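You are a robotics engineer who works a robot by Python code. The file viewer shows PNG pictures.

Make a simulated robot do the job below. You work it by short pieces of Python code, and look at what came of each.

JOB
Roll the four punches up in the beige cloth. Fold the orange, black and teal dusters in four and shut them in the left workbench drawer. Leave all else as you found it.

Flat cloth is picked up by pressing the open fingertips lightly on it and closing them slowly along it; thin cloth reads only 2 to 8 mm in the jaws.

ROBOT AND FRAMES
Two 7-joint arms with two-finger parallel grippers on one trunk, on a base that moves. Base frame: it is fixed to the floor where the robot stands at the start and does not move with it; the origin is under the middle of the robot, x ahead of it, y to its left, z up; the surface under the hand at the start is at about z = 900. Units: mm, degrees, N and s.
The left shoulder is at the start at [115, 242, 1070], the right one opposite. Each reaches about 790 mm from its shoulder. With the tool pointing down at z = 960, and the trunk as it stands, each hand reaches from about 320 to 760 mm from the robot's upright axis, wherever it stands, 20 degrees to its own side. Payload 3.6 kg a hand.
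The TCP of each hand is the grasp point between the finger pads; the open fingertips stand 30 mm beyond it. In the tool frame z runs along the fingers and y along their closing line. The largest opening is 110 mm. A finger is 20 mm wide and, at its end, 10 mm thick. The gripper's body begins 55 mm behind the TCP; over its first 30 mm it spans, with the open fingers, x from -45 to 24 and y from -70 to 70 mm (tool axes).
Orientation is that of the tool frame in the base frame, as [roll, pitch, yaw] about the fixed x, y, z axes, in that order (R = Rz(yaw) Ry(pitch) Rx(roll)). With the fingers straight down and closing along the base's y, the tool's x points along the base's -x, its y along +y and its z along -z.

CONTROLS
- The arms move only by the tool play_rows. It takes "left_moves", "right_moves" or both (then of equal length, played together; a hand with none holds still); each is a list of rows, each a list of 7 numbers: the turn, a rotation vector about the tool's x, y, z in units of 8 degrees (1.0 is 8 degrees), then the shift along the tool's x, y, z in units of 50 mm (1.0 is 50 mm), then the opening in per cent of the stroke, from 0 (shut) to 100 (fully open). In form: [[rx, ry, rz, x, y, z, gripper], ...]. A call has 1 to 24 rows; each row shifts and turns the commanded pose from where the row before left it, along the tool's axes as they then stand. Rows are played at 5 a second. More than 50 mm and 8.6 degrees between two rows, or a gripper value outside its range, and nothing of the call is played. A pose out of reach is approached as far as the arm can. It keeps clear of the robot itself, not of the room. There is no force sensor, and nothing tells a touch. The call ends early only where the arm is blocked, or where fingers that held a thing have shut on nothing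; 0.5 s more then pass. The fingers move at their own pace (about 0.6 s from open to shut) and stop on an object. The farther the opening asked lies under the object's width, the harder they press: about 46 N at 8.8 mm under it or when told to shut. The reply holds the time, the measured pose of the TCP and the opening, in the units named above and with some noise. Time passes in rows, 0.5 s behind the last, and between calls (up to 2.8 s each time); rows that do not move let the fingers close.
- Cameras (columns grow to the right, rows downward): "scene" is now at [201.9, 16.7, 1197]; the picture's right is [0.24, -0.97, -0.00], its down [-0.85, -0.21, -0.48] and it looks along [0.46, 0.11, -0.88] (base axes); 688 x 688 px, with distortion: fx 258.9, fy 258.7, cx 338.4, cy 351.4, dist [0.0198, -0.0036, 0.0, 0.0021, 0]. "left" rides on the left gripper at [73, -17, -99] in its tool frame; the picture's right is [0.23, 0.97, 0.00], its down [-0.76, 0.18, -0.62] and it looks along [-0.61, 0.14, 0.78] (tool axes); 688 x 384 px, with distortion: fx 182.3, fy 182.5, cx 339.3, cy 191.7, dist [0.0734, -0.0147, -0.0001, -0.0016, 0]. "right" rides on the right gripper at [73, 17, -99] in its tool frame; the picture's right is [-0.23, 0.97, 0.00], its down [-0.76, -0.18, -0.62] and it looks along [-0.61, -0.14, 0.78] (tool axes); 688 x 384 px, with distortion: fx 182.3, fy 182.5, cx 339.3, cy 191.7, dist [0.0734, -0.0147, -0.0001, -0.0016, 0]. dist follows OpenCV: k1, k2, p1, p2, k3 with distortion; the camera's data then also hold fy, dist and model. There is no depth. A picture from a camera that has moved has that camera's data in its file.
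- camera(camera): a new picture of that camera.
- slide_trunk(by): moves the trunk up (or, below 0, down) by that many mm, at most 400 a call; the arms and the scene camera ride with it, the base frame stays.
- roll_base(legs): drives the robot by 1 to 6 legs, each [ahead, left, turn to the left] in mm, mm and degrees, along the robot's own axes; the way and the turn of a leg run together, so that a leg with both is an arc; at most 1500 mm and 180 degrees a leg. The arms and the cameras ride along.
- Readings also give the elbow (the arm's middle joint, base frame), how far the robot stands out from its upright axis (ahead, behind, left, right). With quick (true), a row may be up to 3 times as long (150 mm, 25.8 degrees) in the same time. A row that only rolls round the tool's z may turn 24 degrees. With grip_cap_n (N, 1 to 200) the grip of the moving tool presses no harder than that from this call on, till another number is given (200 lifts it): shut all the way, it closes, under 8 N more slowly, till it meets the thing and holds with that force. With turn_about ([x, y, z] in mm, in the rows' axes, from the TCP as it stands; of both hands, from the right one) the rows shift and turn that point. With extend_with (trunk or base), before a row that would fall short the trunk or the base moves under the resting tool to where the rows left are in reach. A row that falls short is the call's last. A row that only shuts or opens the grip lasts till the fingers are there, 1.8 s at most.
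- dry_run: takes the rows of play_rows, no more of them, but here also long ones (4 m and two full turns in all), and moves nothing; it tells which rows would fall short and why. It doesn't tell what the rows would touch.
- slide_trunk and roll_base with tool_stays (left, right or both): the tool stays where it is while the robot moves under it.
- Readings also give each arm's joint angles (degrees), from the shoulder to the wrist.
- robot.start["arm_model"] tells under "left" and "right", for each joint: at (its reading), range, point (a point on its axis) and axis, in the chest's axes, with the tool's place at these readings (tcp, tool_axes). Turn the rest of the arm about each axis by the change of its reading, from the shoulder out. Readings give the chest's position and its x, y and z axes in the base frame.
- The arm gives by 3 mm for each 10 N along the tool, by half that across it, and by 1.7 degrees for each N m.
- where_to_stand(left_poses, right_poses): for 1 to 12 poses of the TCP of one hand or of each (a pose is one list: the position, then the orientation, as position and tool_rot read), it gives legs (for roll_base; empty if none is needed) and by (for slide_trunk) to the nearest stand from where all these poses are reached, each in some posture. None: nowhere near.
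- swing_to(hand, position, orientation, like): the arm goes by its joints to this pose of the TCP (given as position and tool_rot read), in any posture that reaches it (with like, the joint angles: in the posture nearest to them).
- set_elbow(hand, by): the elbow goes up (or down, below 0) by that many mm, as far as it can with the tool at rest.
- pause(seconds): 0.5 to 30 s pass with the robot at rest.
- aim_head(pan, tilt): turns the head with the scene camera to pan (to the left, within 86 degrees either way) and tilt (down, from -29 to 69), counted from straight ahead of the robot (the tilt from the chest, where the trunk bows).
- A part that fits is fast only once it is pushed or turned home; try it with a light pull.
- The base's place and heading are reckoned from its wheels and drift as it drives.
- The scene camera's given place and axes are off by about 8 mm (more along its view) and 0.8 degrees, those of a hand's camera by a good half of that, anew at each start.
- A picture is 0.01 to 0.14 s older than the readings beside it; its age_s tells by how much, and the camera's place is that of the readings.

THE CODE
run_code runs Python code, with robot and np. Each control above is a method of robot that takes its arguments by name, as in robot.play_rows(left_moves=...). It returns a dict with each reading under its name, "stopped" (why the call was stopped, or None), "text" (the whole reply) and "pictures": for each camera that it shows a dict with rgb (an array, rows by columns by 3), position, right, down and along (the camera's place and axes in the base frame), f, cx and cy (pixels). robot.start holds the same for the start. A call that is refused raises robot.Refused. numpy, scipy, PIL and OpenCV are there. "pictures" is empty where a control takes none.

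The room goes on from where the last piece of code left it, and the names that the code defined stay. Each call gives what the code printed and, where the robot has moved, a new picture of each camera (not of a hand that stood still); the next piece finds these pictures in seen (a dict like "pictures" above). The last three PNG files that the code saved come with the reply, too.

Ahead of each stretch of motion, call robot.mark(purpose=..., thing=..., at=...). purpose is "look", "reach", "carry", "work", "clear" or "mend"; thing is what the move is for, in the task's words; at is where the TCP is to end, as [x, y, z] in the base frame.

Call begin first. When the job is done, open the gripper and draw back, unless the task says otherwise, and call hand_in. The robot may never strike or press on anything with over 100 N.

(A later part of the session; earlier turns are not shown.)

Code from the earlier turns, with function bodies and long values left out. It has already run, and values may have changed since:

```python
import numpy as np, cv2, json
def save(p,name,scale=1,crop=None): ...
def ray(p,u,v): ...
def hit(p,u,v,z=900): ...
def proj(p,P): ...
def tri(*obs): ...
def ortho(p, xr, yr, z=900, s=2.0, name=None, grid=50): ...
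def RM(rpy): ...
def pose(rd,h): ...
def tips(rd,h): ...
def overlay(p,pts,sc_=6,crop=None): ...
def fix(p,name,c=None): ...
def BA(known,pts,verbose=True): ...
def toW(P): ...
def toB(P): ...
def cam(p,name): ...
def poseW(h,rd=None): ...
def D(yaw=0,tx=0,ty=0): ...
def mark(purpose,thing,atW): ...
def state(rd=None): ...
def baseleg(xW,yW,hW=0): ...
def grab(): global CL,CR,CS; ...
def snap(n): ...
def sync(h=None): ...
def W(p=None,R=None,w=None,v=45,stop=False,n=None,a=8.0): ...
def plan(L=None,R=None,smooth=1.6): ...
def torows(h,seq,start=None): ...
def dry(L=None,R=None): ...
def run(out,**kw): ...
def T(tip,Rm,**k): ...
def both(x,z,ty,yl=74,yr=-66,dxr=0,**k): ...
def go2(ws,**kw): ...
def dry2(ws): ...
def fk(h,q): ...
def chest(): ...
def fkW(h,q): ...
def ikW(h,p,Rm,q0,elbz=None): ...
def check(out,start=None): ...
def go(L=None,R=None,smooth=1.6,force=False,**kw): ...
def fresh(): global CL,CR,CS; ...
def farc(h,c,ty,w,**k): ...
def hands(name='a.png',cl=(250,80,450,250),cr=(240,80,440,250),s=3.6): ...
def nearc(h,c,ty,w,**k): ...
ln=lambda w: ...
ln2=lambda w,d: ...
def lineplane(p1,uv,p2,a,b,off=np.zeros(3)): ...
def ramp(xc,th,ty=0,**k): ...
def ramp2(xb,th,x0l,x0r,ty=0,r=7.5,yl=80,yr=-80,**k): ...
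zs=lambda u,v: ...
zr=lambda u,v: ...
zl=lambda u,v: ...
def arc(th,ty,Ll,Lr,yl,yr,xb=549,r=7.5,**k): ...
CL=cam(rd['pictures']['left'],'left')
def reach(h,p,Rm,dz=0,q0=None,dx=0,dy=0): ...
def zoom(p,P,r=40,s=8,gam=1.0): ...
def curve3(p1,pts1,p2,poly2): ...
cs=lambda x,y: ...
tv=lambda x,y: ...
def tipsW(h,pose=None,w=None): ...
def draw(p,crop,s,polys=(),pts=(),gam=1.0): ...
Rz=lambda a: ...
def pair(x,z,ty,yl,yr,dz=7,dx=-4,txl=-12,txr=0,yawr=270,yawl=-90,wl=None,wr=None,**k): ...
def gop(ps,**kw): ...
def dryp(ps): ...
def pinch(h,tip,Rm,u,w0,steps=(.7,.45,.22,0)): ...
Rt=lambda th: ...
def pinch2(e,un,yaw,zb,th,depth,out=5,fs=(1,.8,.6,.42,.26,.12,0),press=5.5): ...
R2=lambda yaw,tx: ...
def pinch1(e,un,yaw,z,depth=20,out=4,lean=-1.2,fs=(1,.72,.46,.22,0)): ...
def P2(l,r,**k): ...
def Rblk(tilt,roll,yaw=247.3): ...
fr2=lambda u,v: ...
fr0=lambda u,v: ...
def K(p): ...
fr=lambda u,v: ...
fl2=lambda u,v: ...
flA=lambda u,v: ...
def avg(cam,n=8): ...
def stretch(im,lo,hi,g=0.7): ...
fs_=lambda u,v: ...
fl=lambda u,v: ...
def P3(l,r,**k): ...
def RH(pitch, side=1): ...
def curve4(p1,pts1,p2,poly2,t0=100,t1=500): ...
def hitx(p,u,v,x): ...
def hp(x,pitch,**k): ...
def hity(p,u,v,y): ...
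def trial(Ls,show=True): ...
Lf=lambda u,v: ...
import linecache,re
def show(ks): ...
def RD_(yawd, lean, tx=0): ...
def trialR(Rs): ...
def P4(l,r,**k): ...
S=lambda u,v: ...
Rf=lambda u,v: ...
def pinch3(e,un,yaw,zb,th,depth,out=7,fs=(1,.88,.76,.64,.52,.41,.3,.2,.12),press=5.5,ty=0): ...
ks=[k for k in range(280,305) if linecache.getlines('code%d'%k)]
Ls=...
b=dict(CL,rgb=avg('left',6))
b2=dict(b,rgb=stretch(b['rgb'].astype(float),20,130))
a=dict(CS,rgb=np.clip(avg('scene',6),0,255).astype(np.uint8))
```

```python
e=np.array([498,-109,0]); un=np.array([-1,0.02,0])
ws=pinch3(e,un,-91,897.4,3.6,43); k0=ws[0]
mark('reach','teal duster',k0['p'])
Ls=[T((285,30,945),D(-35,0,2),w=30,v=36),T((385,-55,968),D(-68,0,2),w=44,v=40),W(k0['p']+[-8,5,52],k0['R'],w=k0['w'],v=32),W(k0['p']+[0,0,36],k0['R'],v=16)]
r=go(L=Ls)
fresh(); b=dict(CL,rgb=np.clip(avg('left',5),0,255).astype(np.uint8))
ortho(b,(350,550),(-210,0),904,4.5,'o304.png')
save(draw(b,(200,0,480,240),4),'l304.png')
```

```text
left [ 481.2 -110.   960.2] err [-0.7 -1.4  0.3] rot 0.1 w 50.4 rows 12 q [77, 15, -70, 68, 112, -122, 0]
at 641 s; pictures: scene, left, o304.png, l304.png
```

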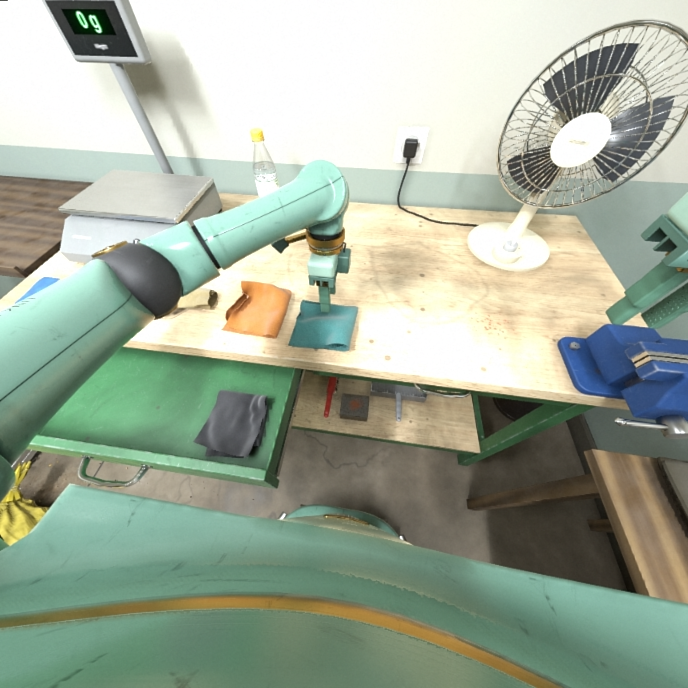

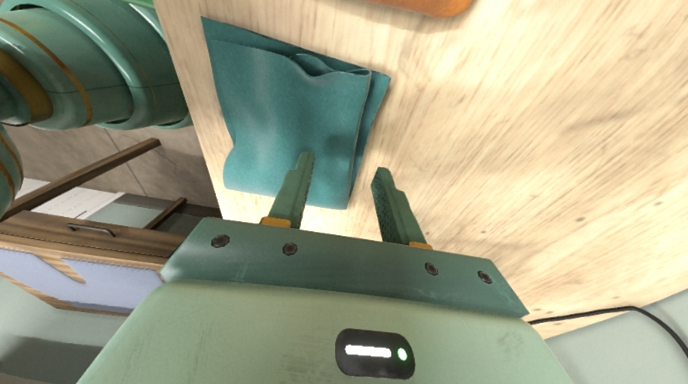

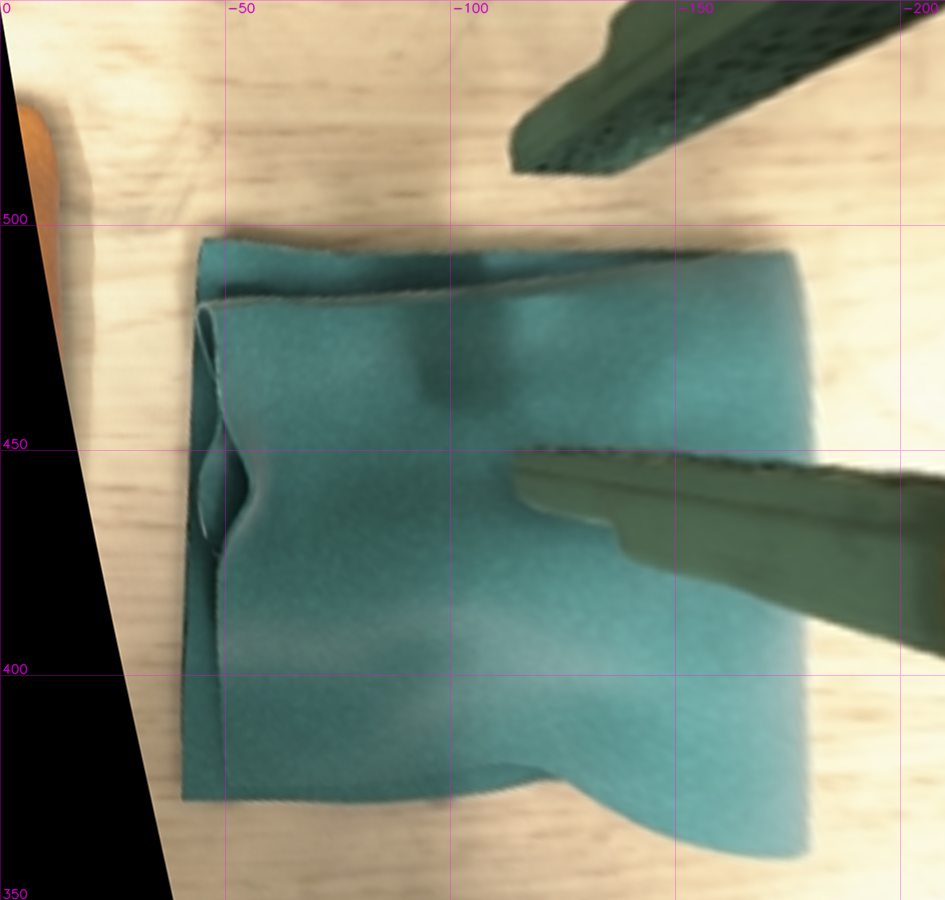

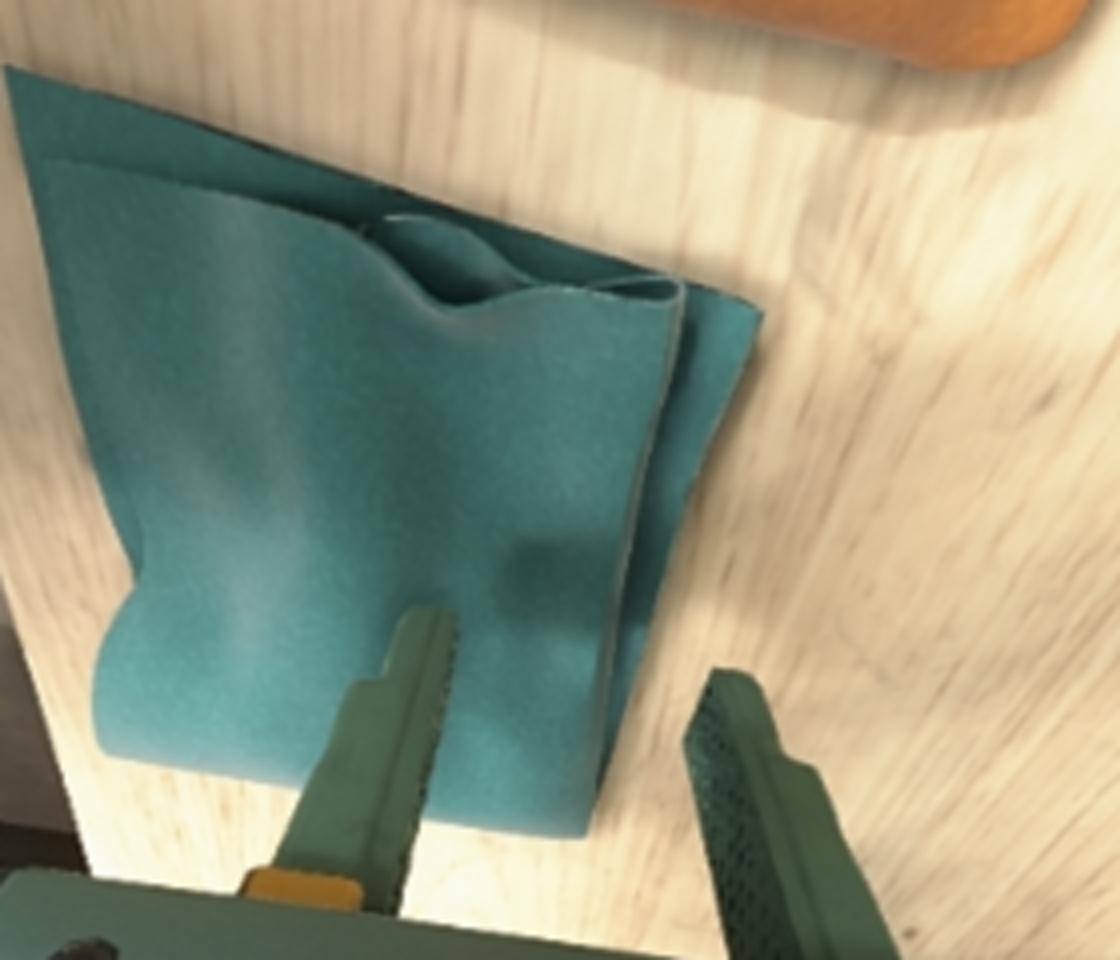

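```python
e=np.array([494.5,-107,0]); un=np.array([-1,0.0,0])
ws=pinch3(e,un,-90,897.4,3.6,44,out=6); k0=ws[0]
mark('reach','teal duster',k0['p'])
try:
    r=go(L=[W(k0['p']+[0,0,16],k0['R'],w=k0['w'],v=18),W(k0['p'],k0['R'],w=k0['w'],v=8,stop=True)]+ws[1:],smooth=0,grip_cap_n=35)
except RuntimeError as ex: print(ex)
fresh(); save(np.hstack([draw(dict(CL,rgb=avg('left',4)),(230,0,450,240),4,gam=0.7),draw(CS,(270,250,380,370),8,gam=0.8)]),'l305.png')
```

```text
left [ 458.4 -108.7  929.6] err [ 1.  -1.7  6.5] rot 0.4 w 3.4 rows 15 q [73, 16, -70, 70, 113, -123, 2]
at 645 s; pictures: scene, left, l305.png
```

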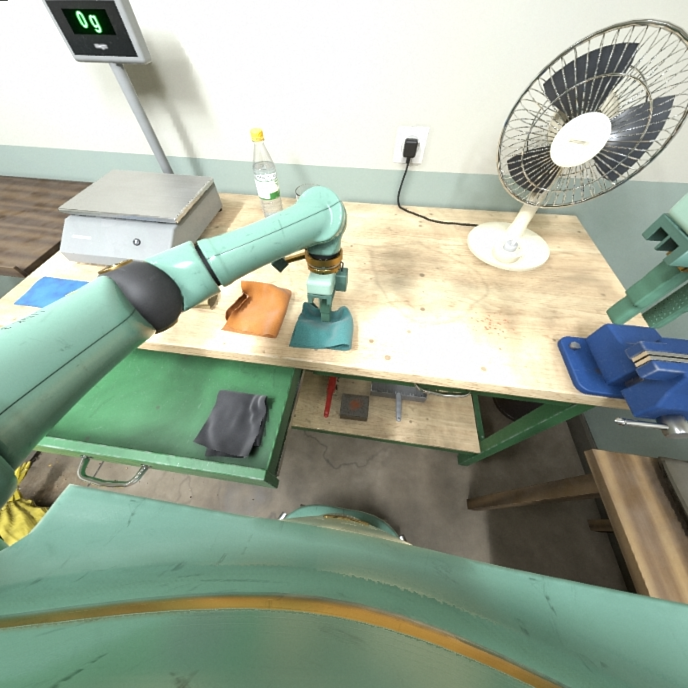

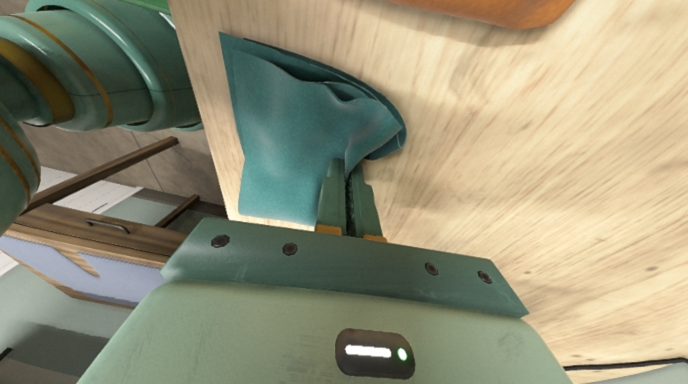

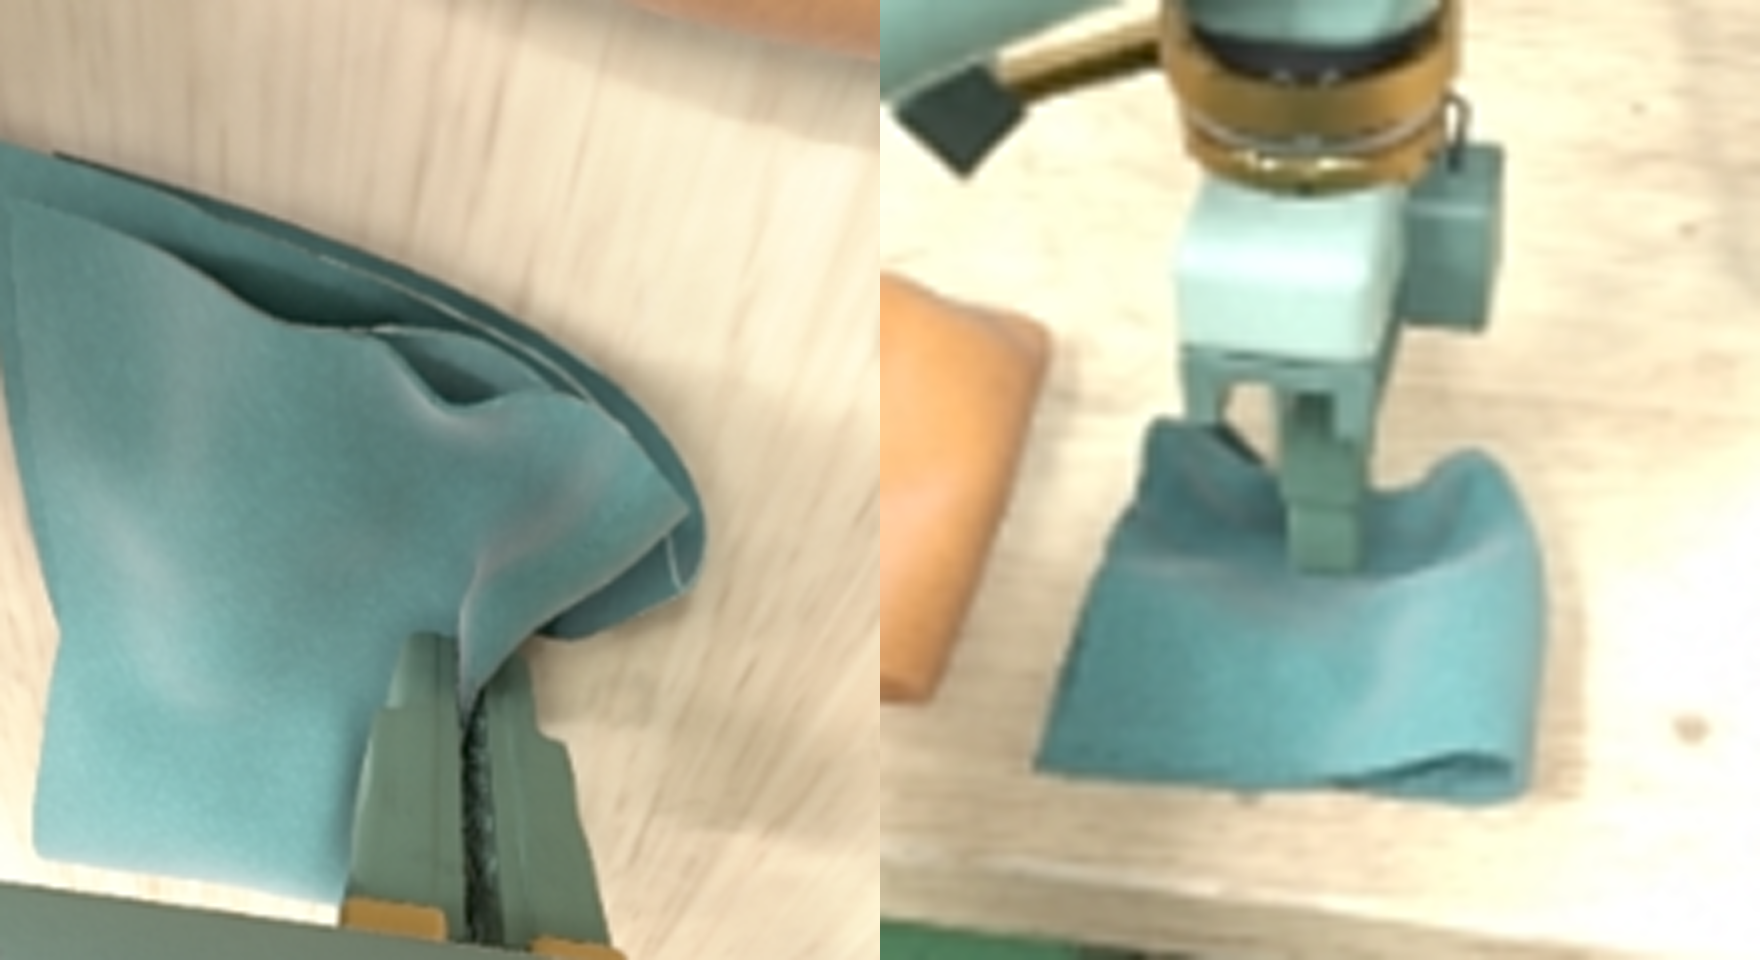

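```python
mark('carry','teal duster',np.array([222,205,785]))
r=go(L=[T((453,-107,915),D(-90,0,3),v=10),T((445,-107,960),D(-90,0,0),v=16)])
fresh(); save(np.hstack([draw(dict(CL,rgb=avg('left',4)),(230,0,450,240),4,gam=0.7),draw(CS,(270,250,380,370),8,gam=0.8)]),'l306.png')
```

```text
left [ 444.1 -108.3  990.6] err [-0.9 -1.3  0.6] rot 0.1 w 3.1 rows 6 q [79, 22, -72, 86, 116, -124, 13]
at 646 s; pictures: scene, left, l306.png
```

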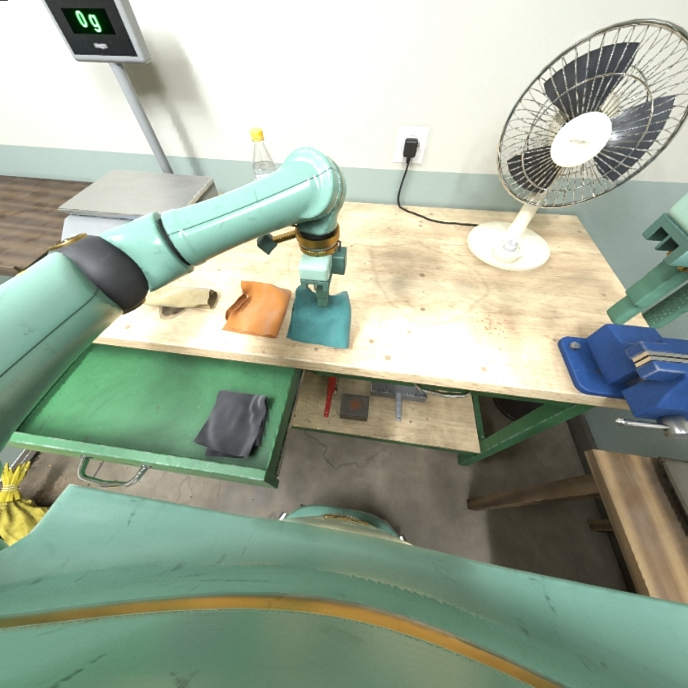

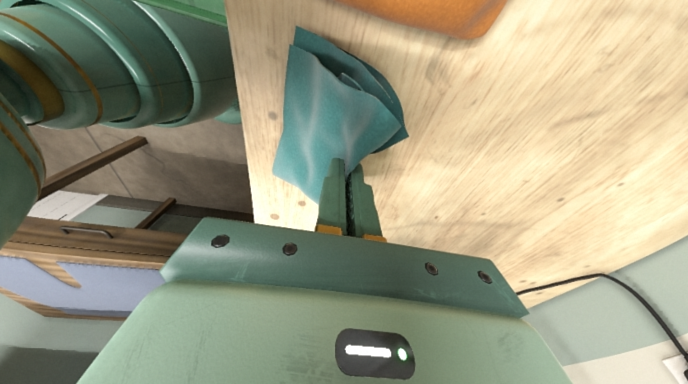

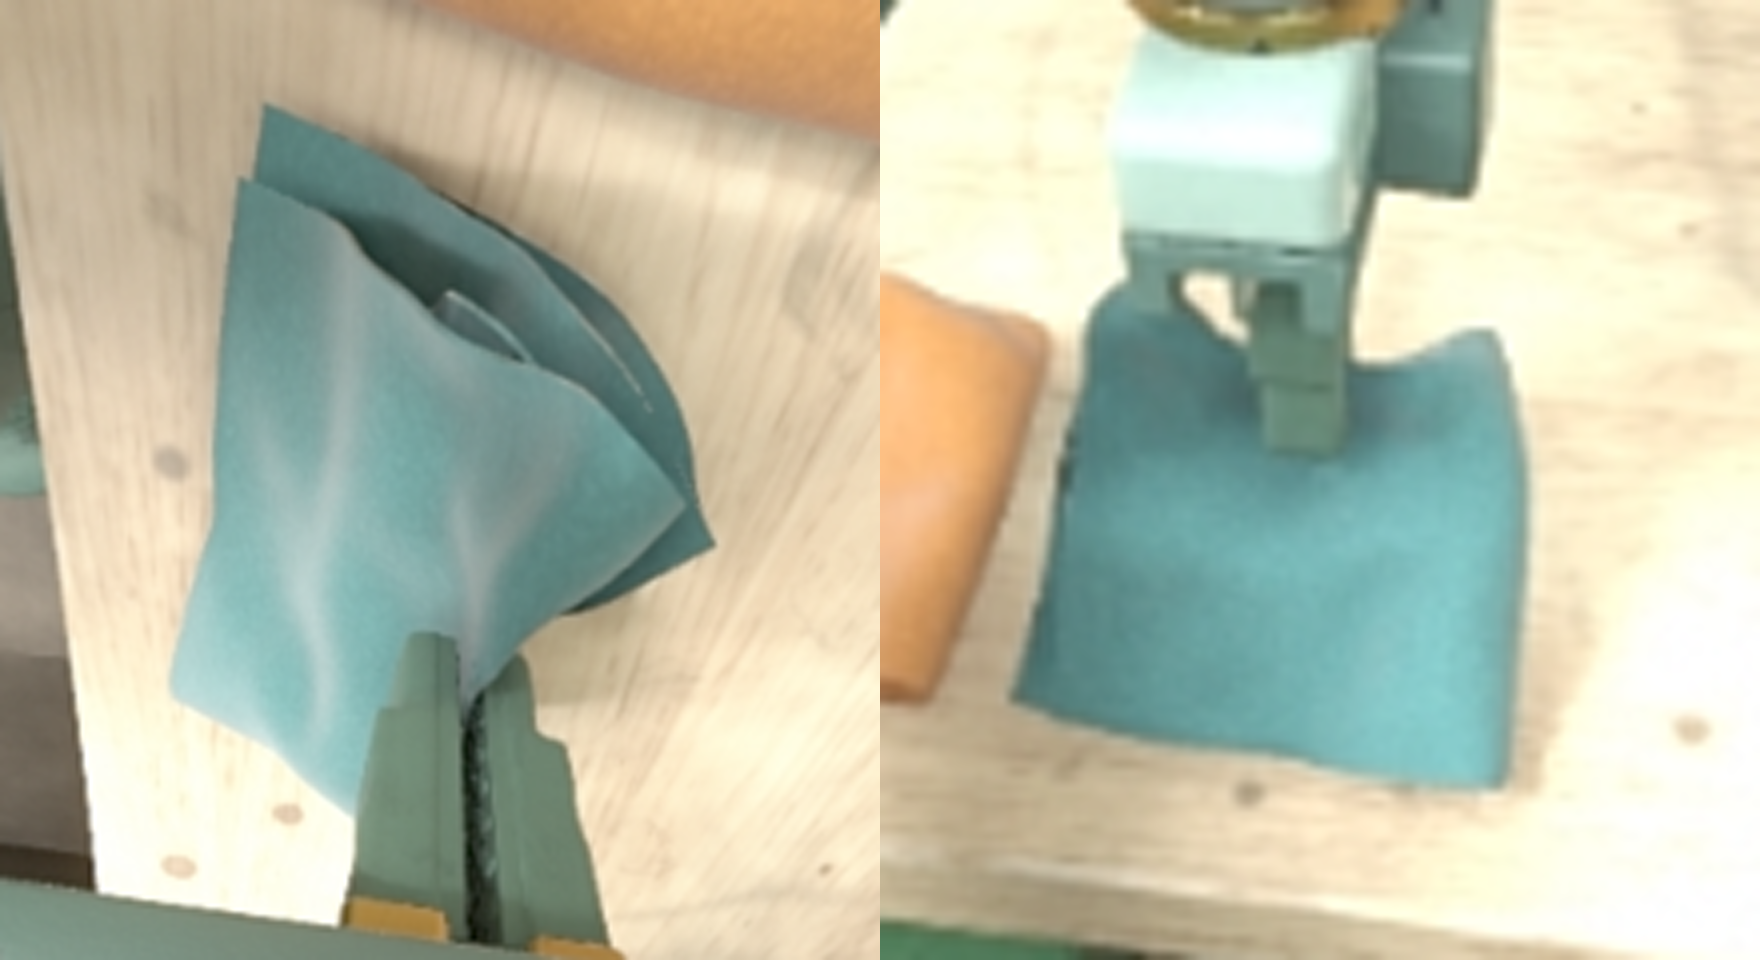

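```python
Ls=[T((430,-106,1002),D(-92),v=20),T((412,-92,1052),D(-102),v=24),T((345,15,1072),D(-130,0,-2),v=34),T((265,190,1040),D(-164,8,-5),v=36),T((236,335,975),D(-180,28,-6),v=32),T((232,392,915),D(-180,44,-6),v=20),T((232,398,895),D(-180,50,-6),v=10)]
L2=[T((232,385,868),D(-180,55,-6),v=14),T((232,340,838),D(-180,55,-6),v=22),T((232,295,812),D(-180,48,-6),v=22),T((232,258,790),D(-180,33,-6),v=16),T((232,228,770),D(-180,15,-6),v=14),T((232,205,756),D(-180,0,-6),v=10)]
print(trial(Ls+L2,False))
```

```text
39 True
True
at 646 s; pictures: scene
```

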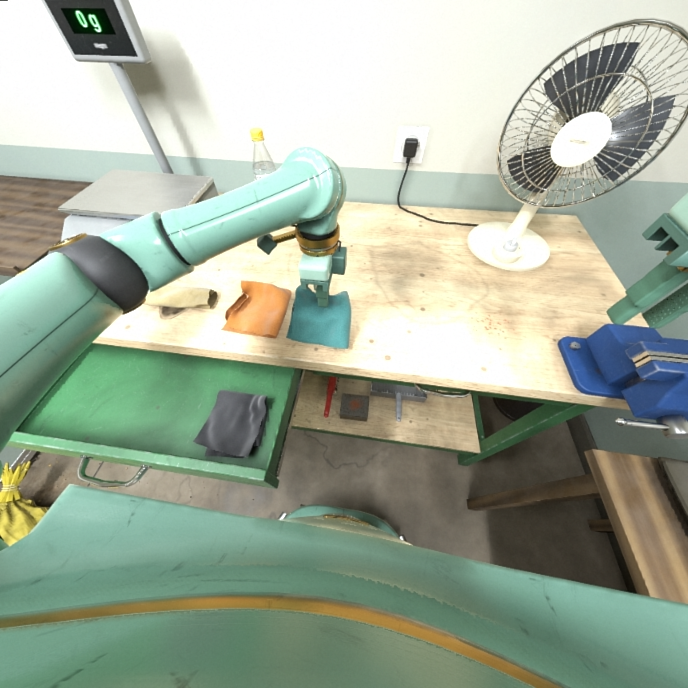

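```python
r=go(L=Ls)
fresh(); b=dict(CL,rgb=avg('left',4)); a=dict(CS,rgb=avg('scene',4))
save(np.hstack([draw(b,(200,0,480,260),3.5,gam=0.7),draw(a,(60,330,200,460),7,gam=0.7)]),'l307.png')
```

```text
left [229.9 373.9 913.8] err [-0.1 -1.1 -0.4] rot 0.4 w 3.1 rows 25 q [44, 90, -77, 120, 61, -108, -93]
at 654 s; pictures: scene, left, l307.png
```

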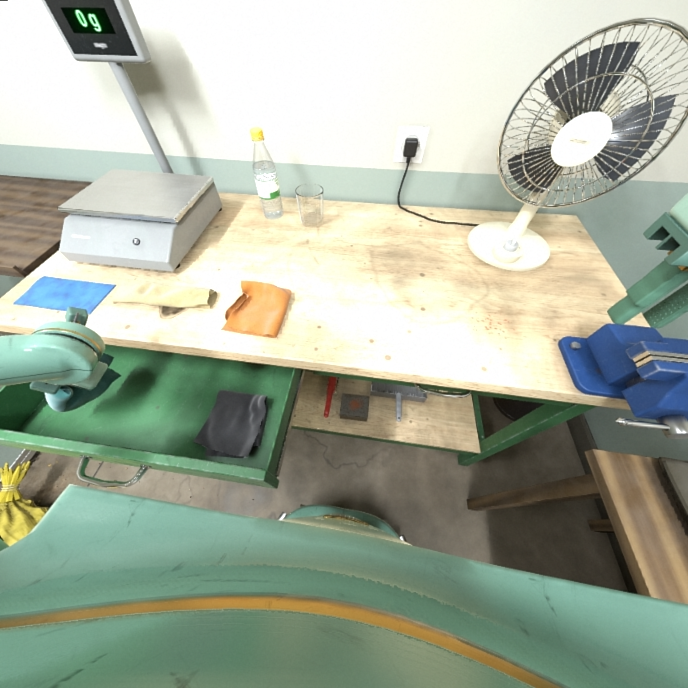

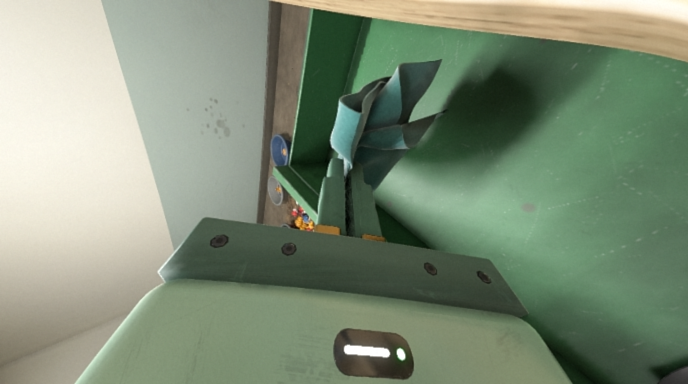

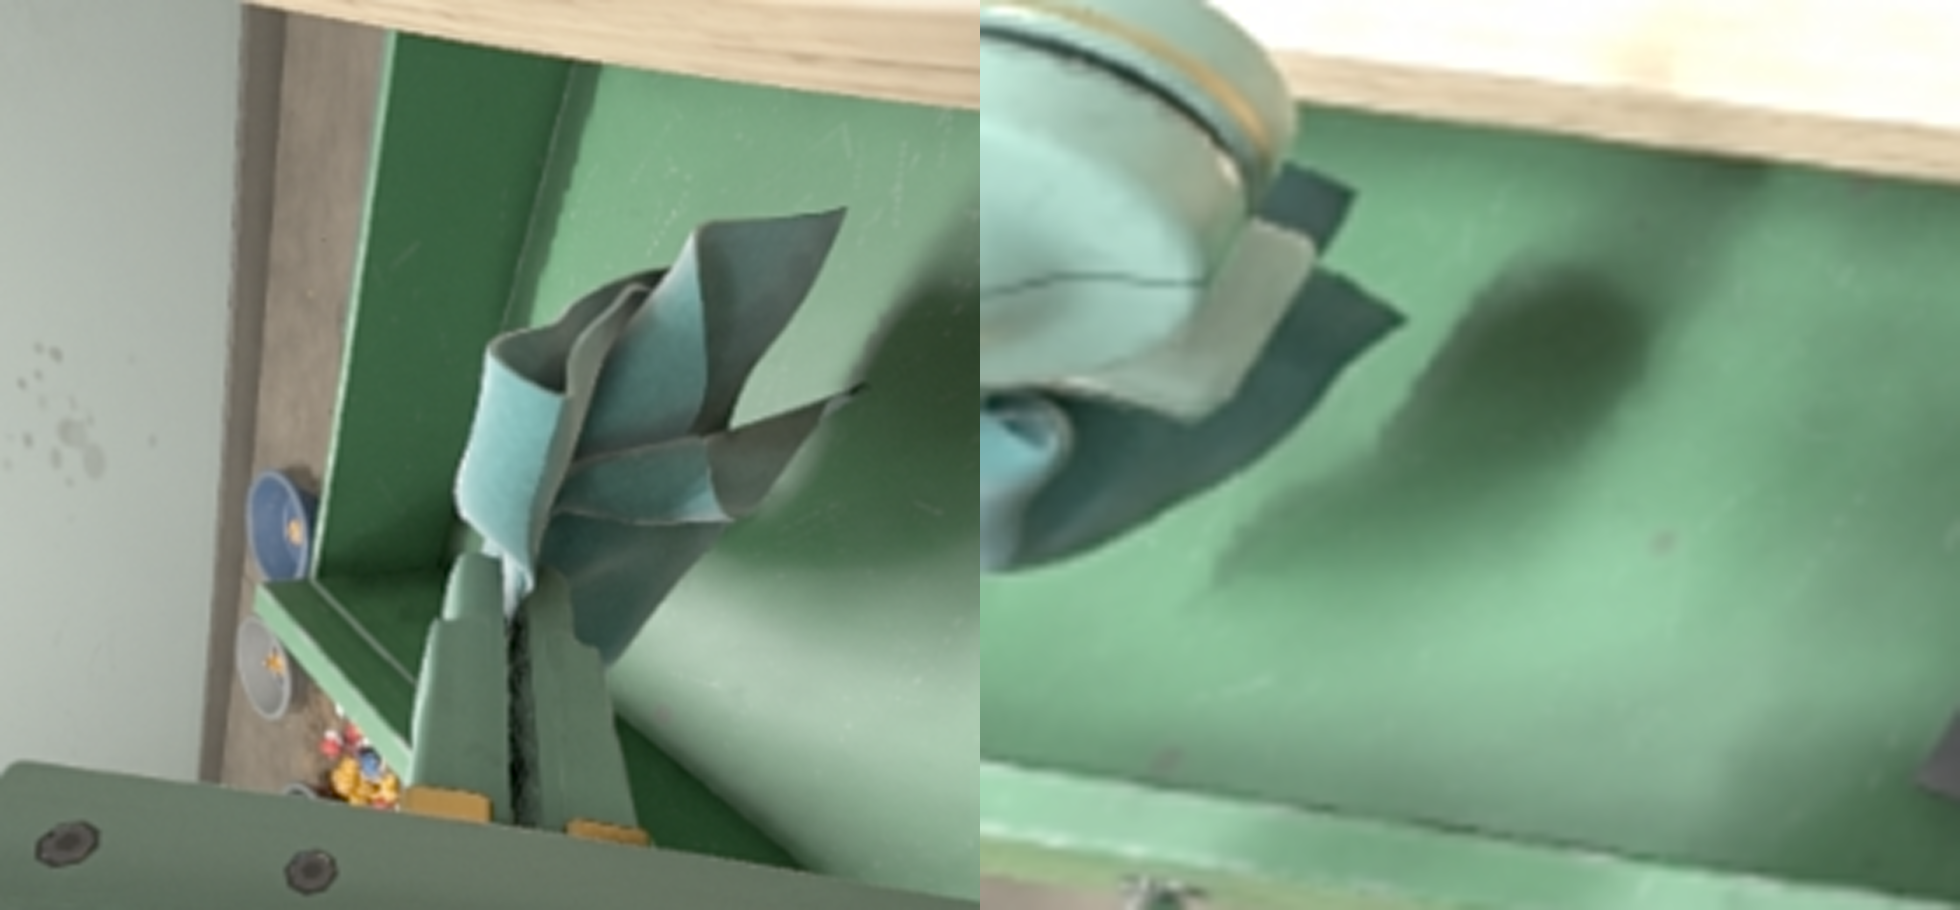

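```python
A_l=(200+847/3.5-.5,208/3.5-.5); B_l=(200+865/3.5-.5,385/3.5-.5)
A_s=(60+(1357-980)/7-.5,330+192/7-.5); B_s=(60+(1408-980)/7-.5,330+320/7-.5)
for n,l_ in (('A',A_l),('B',B_l)):
    for m,s_ in (('As',A_s),('Bs',B_s)):
        print(n,m,tri((b,*l_),(a,*s_)))
print(b['position'],toW(b['position']))
c=dict(CR,rgb=avg('right',5))
print(proj(c,np.array([[232,398,895],[232,398,780.]])))
save(draw(c,(0,100,200,300),5,gam=0.7),'r308.png')
save(draw(b,(310,40,470,210),6,gam=0.7),'l308.png')
save(draw(a,(30,340,140,430),10,gam=0.6),'s308.png')
```

```text
A As (array([328.3, 404.5, 809.3]), [4.8, 4.8])
A Bs (array([336.6, 467.1, 695.1]), [3.8, 3.8])
B As (array([302.2, 356.9, 856.6]), [10.1, 10.1])
B Bs (array([296.2, 389.1, 777.7]), [5.4, 5.4])
[298.2 310.9 999. ] [291.9 472.8 999. ]
[[ -0.7 211.4]
 [ 51.9 184.1]]
at 654 s; pictures: r308.png, l308.png, s308.png
```

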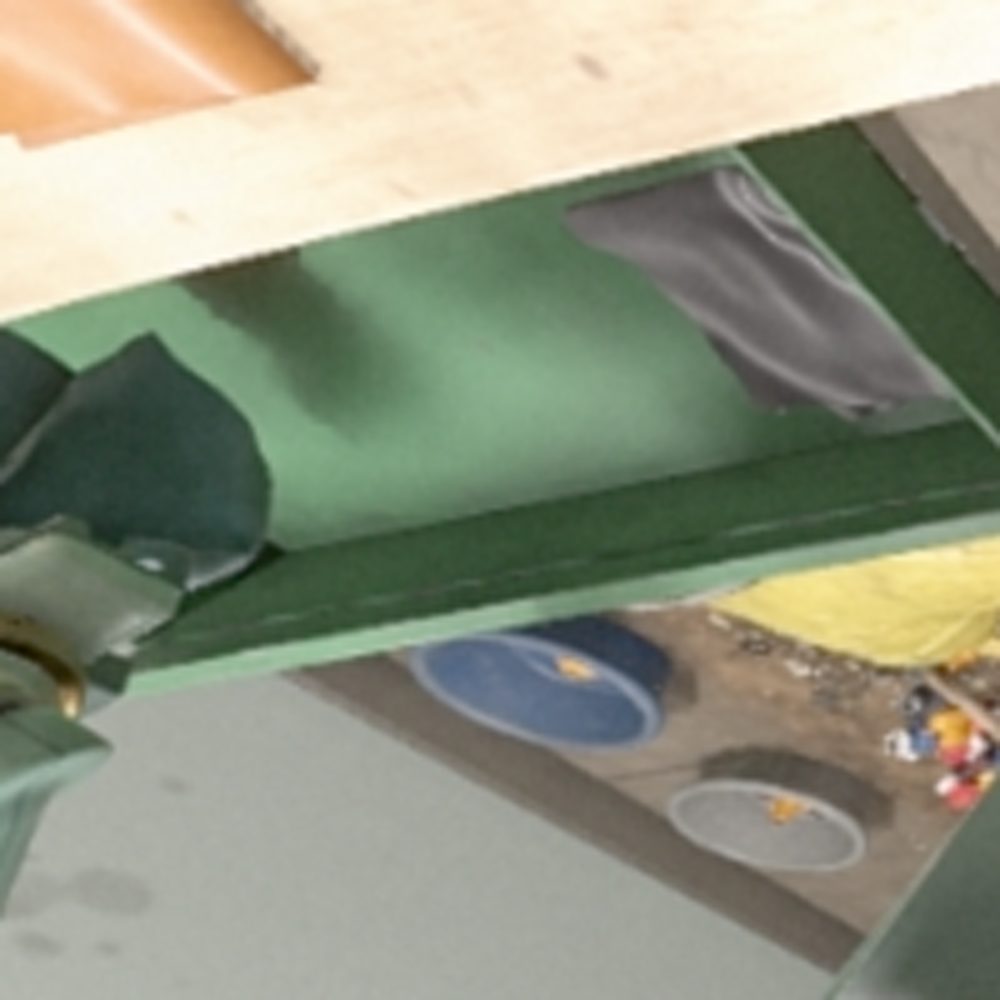

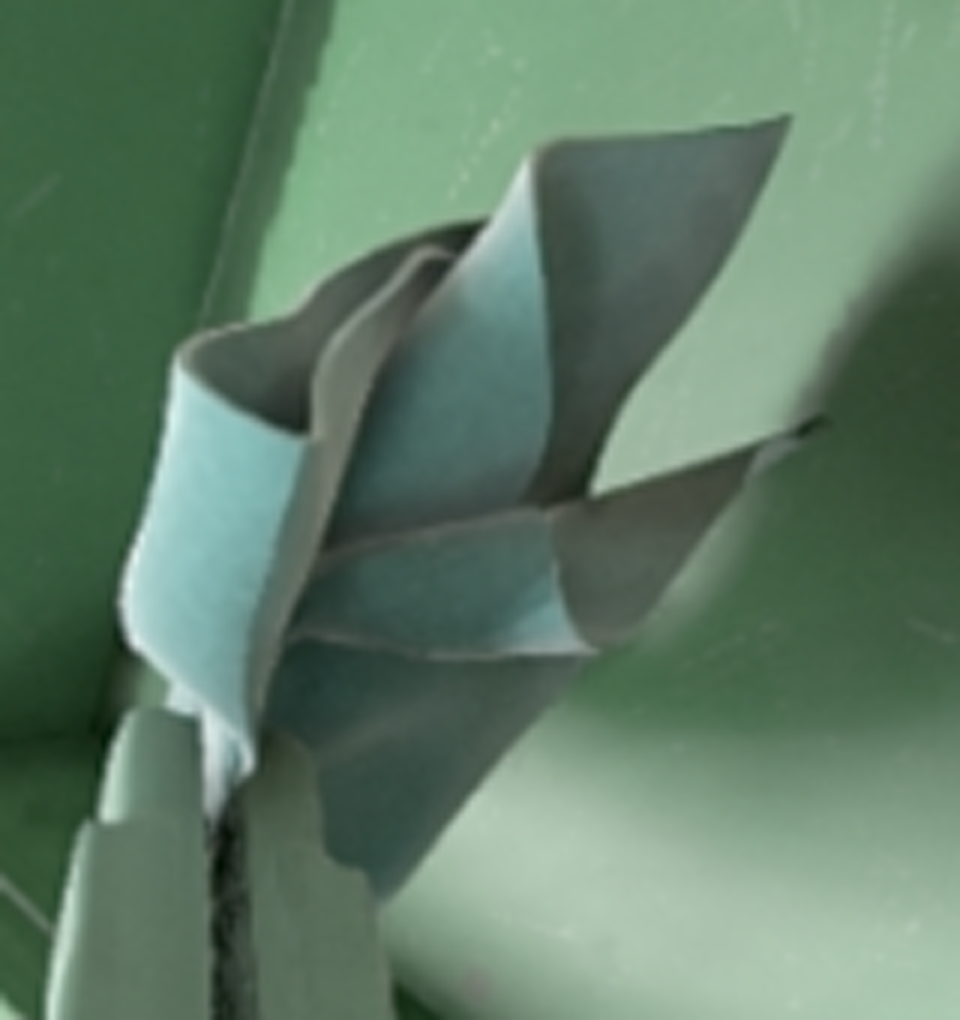

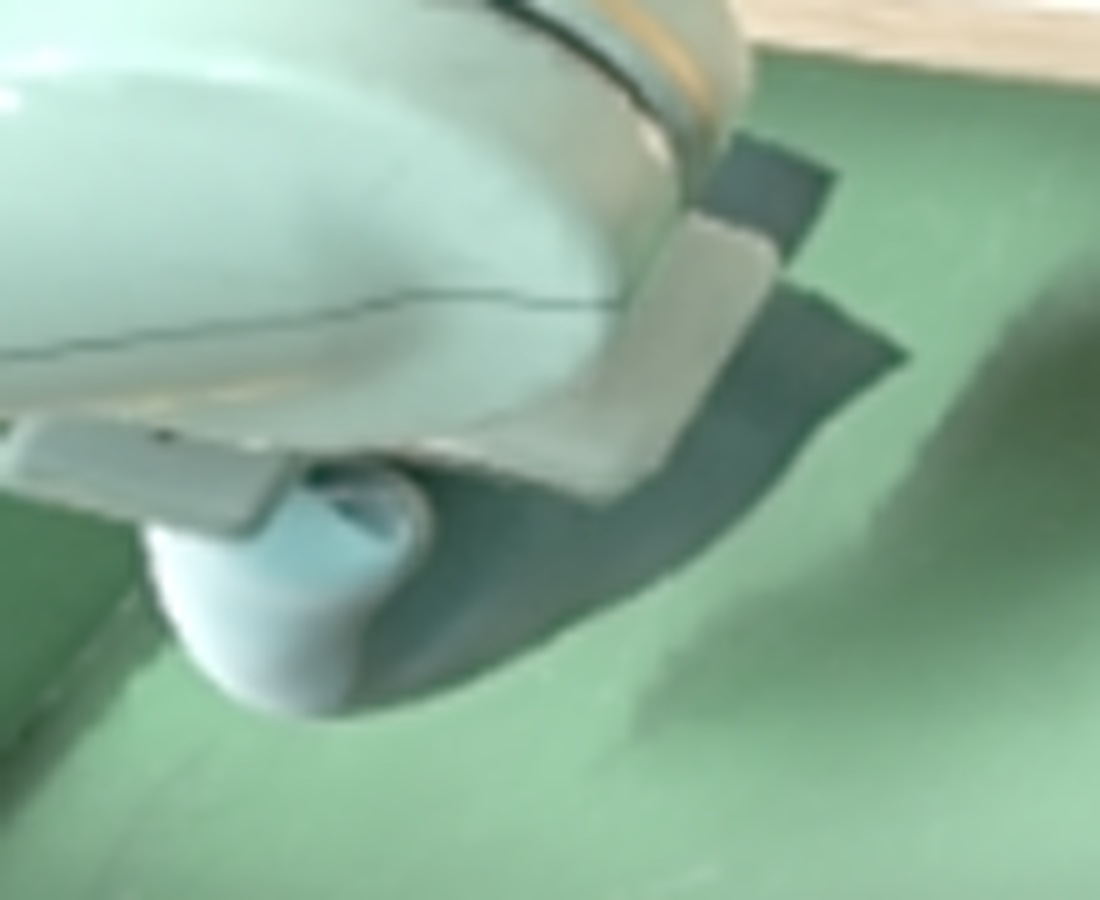

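```python
f_s=lambda u,v:(30+u/10-.5,340+v/10-.5); f_r=lambda u,v:(u/5-.5,100+v/5-.5); f_l=lambda u,v:(310+u/6-.5,40+v/6-.5)
print('B',tri((a,*f_s(910,355)),(c,*f_r(150,333))),tri((b,*f_l(830,418)),(c,*f_r(150,333))),tri((a,*f_s(910,355)),(c,*f_r(150,333)),(b,*f_l(830,418))))
hs=[f_s(*p) for p in [(910,355),(820,425),(770,490),(700,555),(560,635),(450,690),(350,715)]]
hr=[f_r(*p) for p in [(150,333),(178,372),(225,405),(255,440),(270,485),(268,530),(240,570),(190,588)]]
print(curve4(c,hr,a,hs,800,1200))
hl=[f_l(*p) for p in [(750,460),(660,600),(597,650),(500,760),(390,895)]]
print(curve4(b,hl,a,hs,100,330))
print(curve4(b,hl,c,hr,100,330))
o,d=ray(b,*f_l(597,650))
for t in range(130,220,10): 
    X=o+d/np.linalg.norm(d)*t; print(t,X.round(),np.linalg.norm(X-[232,392,900]).round())
```

```text
B (array([294.9, 372.4, 789.5]), [1.1, 1.1]) (array([292.4, 391.2, 778.5]), [0.0, 0.0]) (array([295.1, 386.5, 781.1]), [5.8, 2.2, 4.4])
[[293.3 382.2 783.3   0. ]
 [272.5 380.9 791.5   0.1]
 [248.7 388.9 787.7   0.1]
 [223.6 413.  781.5   0. ]
 [200.1 415.5 795.1   0.5]
 [190.6 370.2 836.1   0.4]
 [202.1 276.2 900.6   0. ]
 [215.9 231.6 935.7   0.1]]
[[282.2 403.  770.3   0.1]
 [255.1 403.6 773.    0.1]
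 [241.2 410.3 772.8   0.1]
 [216.2 411.  788.    0.2]
 [190.1 405.7 816.2   0.1]]
[[282.6 400.4 776.8   0.1]
 [256.7 400.1 781.7   0.1]
 [242.8 407.5 779.1   0.1]
 [216.  411.2 787.6   0. ]
 [188.3 407.3 813.    0.1]]
130 [269. 362. 883.] 51.0
140 [267. 366. 874.] 51.0
150 [264. 370. 865.] 53.0
160 [262. 374. 856.] 56.0
170 [260. 378. 847.] 61.0
180 [258. 381. 838.] 68.0
190 [255. 385. 829.] 75.0
200 [253. 389. 821.] 82.0
210 [251. 393. 812.] 90.0
at 654 s; pictures: none, as the robot has not moved
```

```python
L2=[T((232,388,873),D(-180,54,-6),v=12),T((231,340,853),D(-180,55,-6),v=22),T((230,295,826),D(-180,50,-6),v=22),T((229,268,805),D(-180,40,-6),v=16)]
r=go(L=L2)
fresh(); b=dict(CL,rgb=avg('left',4)); a=dict(CS,rgb=avg('scene',4))
save(np.hstack([draw(b,(230,0,490,260),3.5,gam=0.7),draw(a,(80,330,220,460),7,gam=0.7)]),'l309.png')
```

```text
left [226.8 247.5 828.5] err [ 0.2 -1.2  0.6] rot 0.1 w 3.1 rows 9 q [42, 72, -83, 121, 65, -117, -75]
at 656 s; pictures: scene, left, l309.png
```

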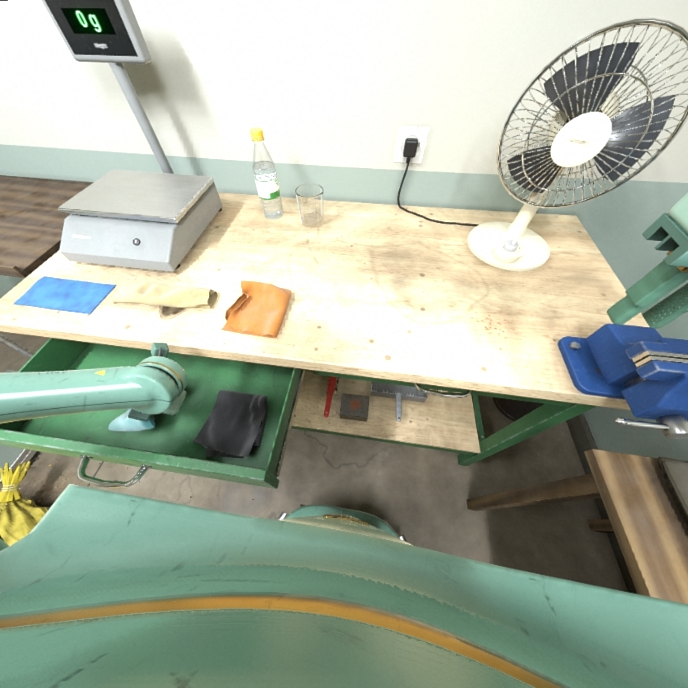

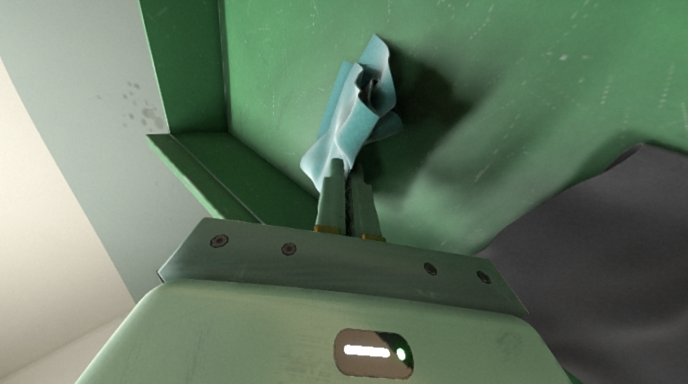

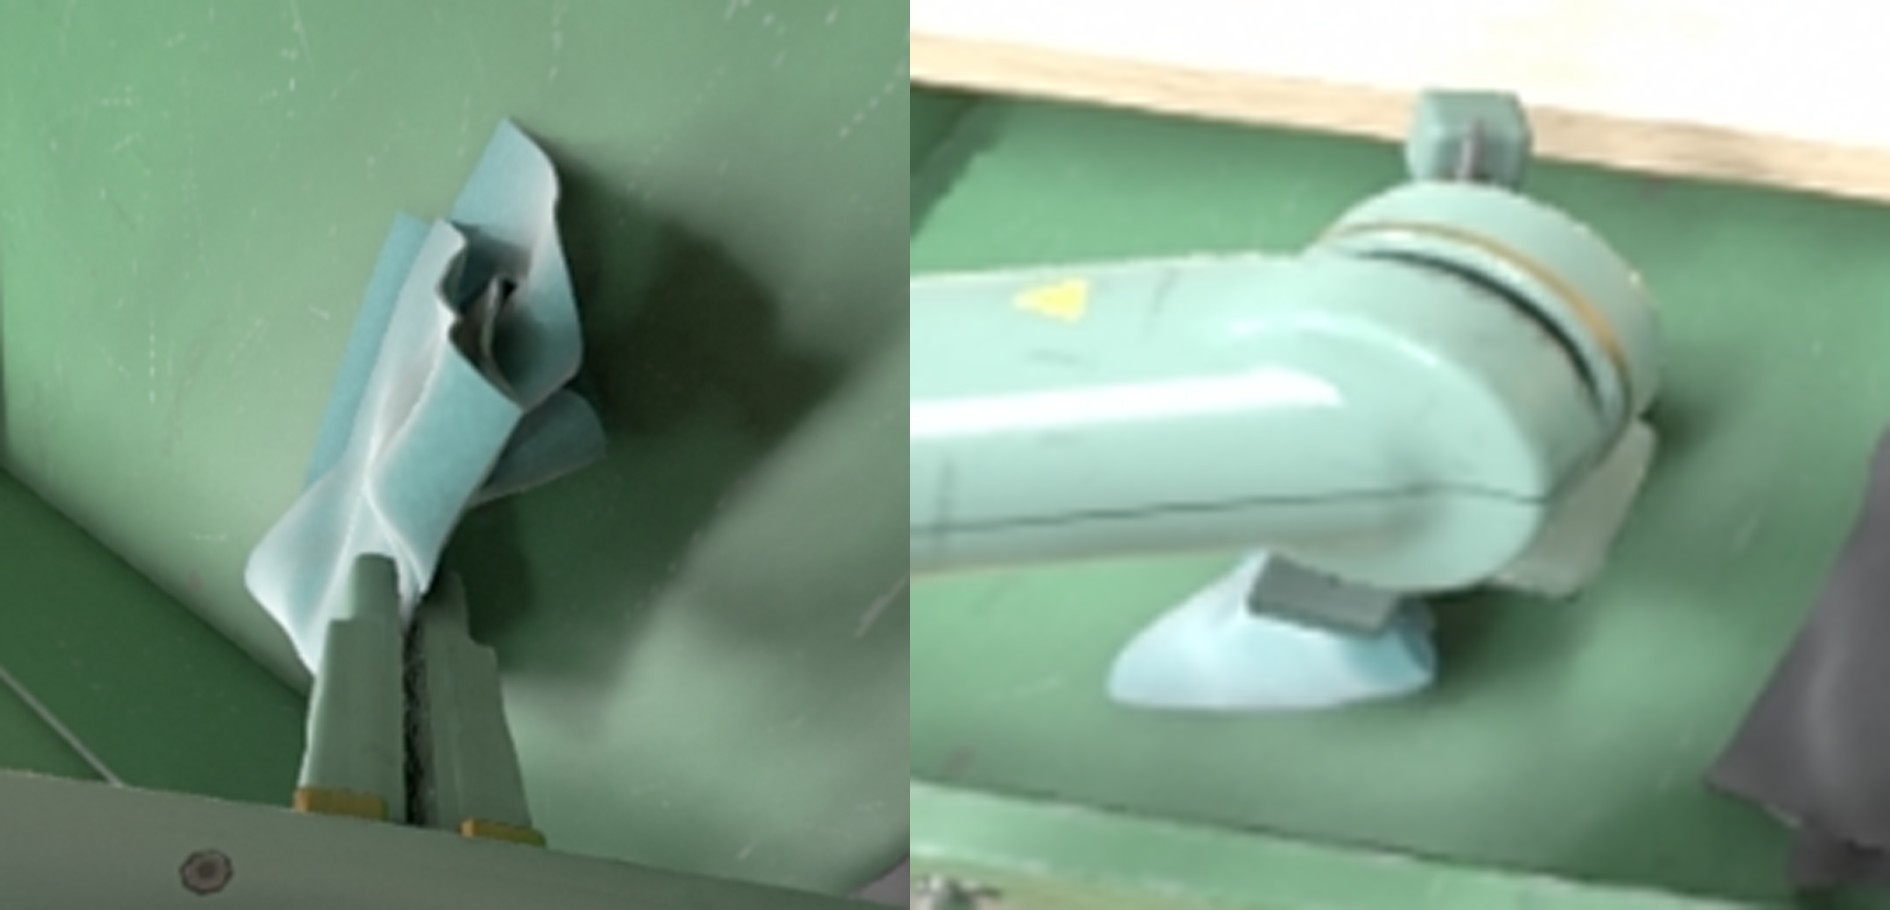

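```python
b=dict(CL,rgb=avg('left',8)); c=dict(CR,rgb=avg('right',6))
save(draw(b,(290,25,430,195),7,gam=0.6),'l310.png')
save(draw(c,(20,110,160,230),8,gam=0.6),'r310.png')
o,d=ray(b,402,127)
for t in range(110,200,10): 
    X=o+d/np.linalg.norm(d)*t; print(t,X.round(),np.linalg.norm(X-[229,262,811]).round())
for uv in [(376,34),(343.5,60.5),(356,63),(389,55),(396,104)]: print(uv,hit(b,*uv,748).round(),hit(b,*uv,760).round())
```

```text
110 [278. 234. 819.] 57.0
120 [276. 237. 810.] 54.0
130 [275. 240. 801.] 52.0
140 [274. 243. 791.] 52.0
150 [272. 246. 782.] 54.0
160 [271. 249. 772.] 58.0
170 [269. 252. 763.] 63.0
180 [268. 255. 754.] 69.0
190 [266. 258. 744.] 76.0
(376, 34) [322. 313. 748.] [321. 305. 760.]
(343.5, 60.5) [299. 340. 748.] [299. 330. 760.]
(356, 63) [300. 325. 748.] [300. 316. 760.]
(389, 55) [312. 294. 748.] [311. 288. 760.]
(396, 104) [282. 271. 748.] [282. 266. 760.]
at 656 s; pictures: l310.png, r310.png
```

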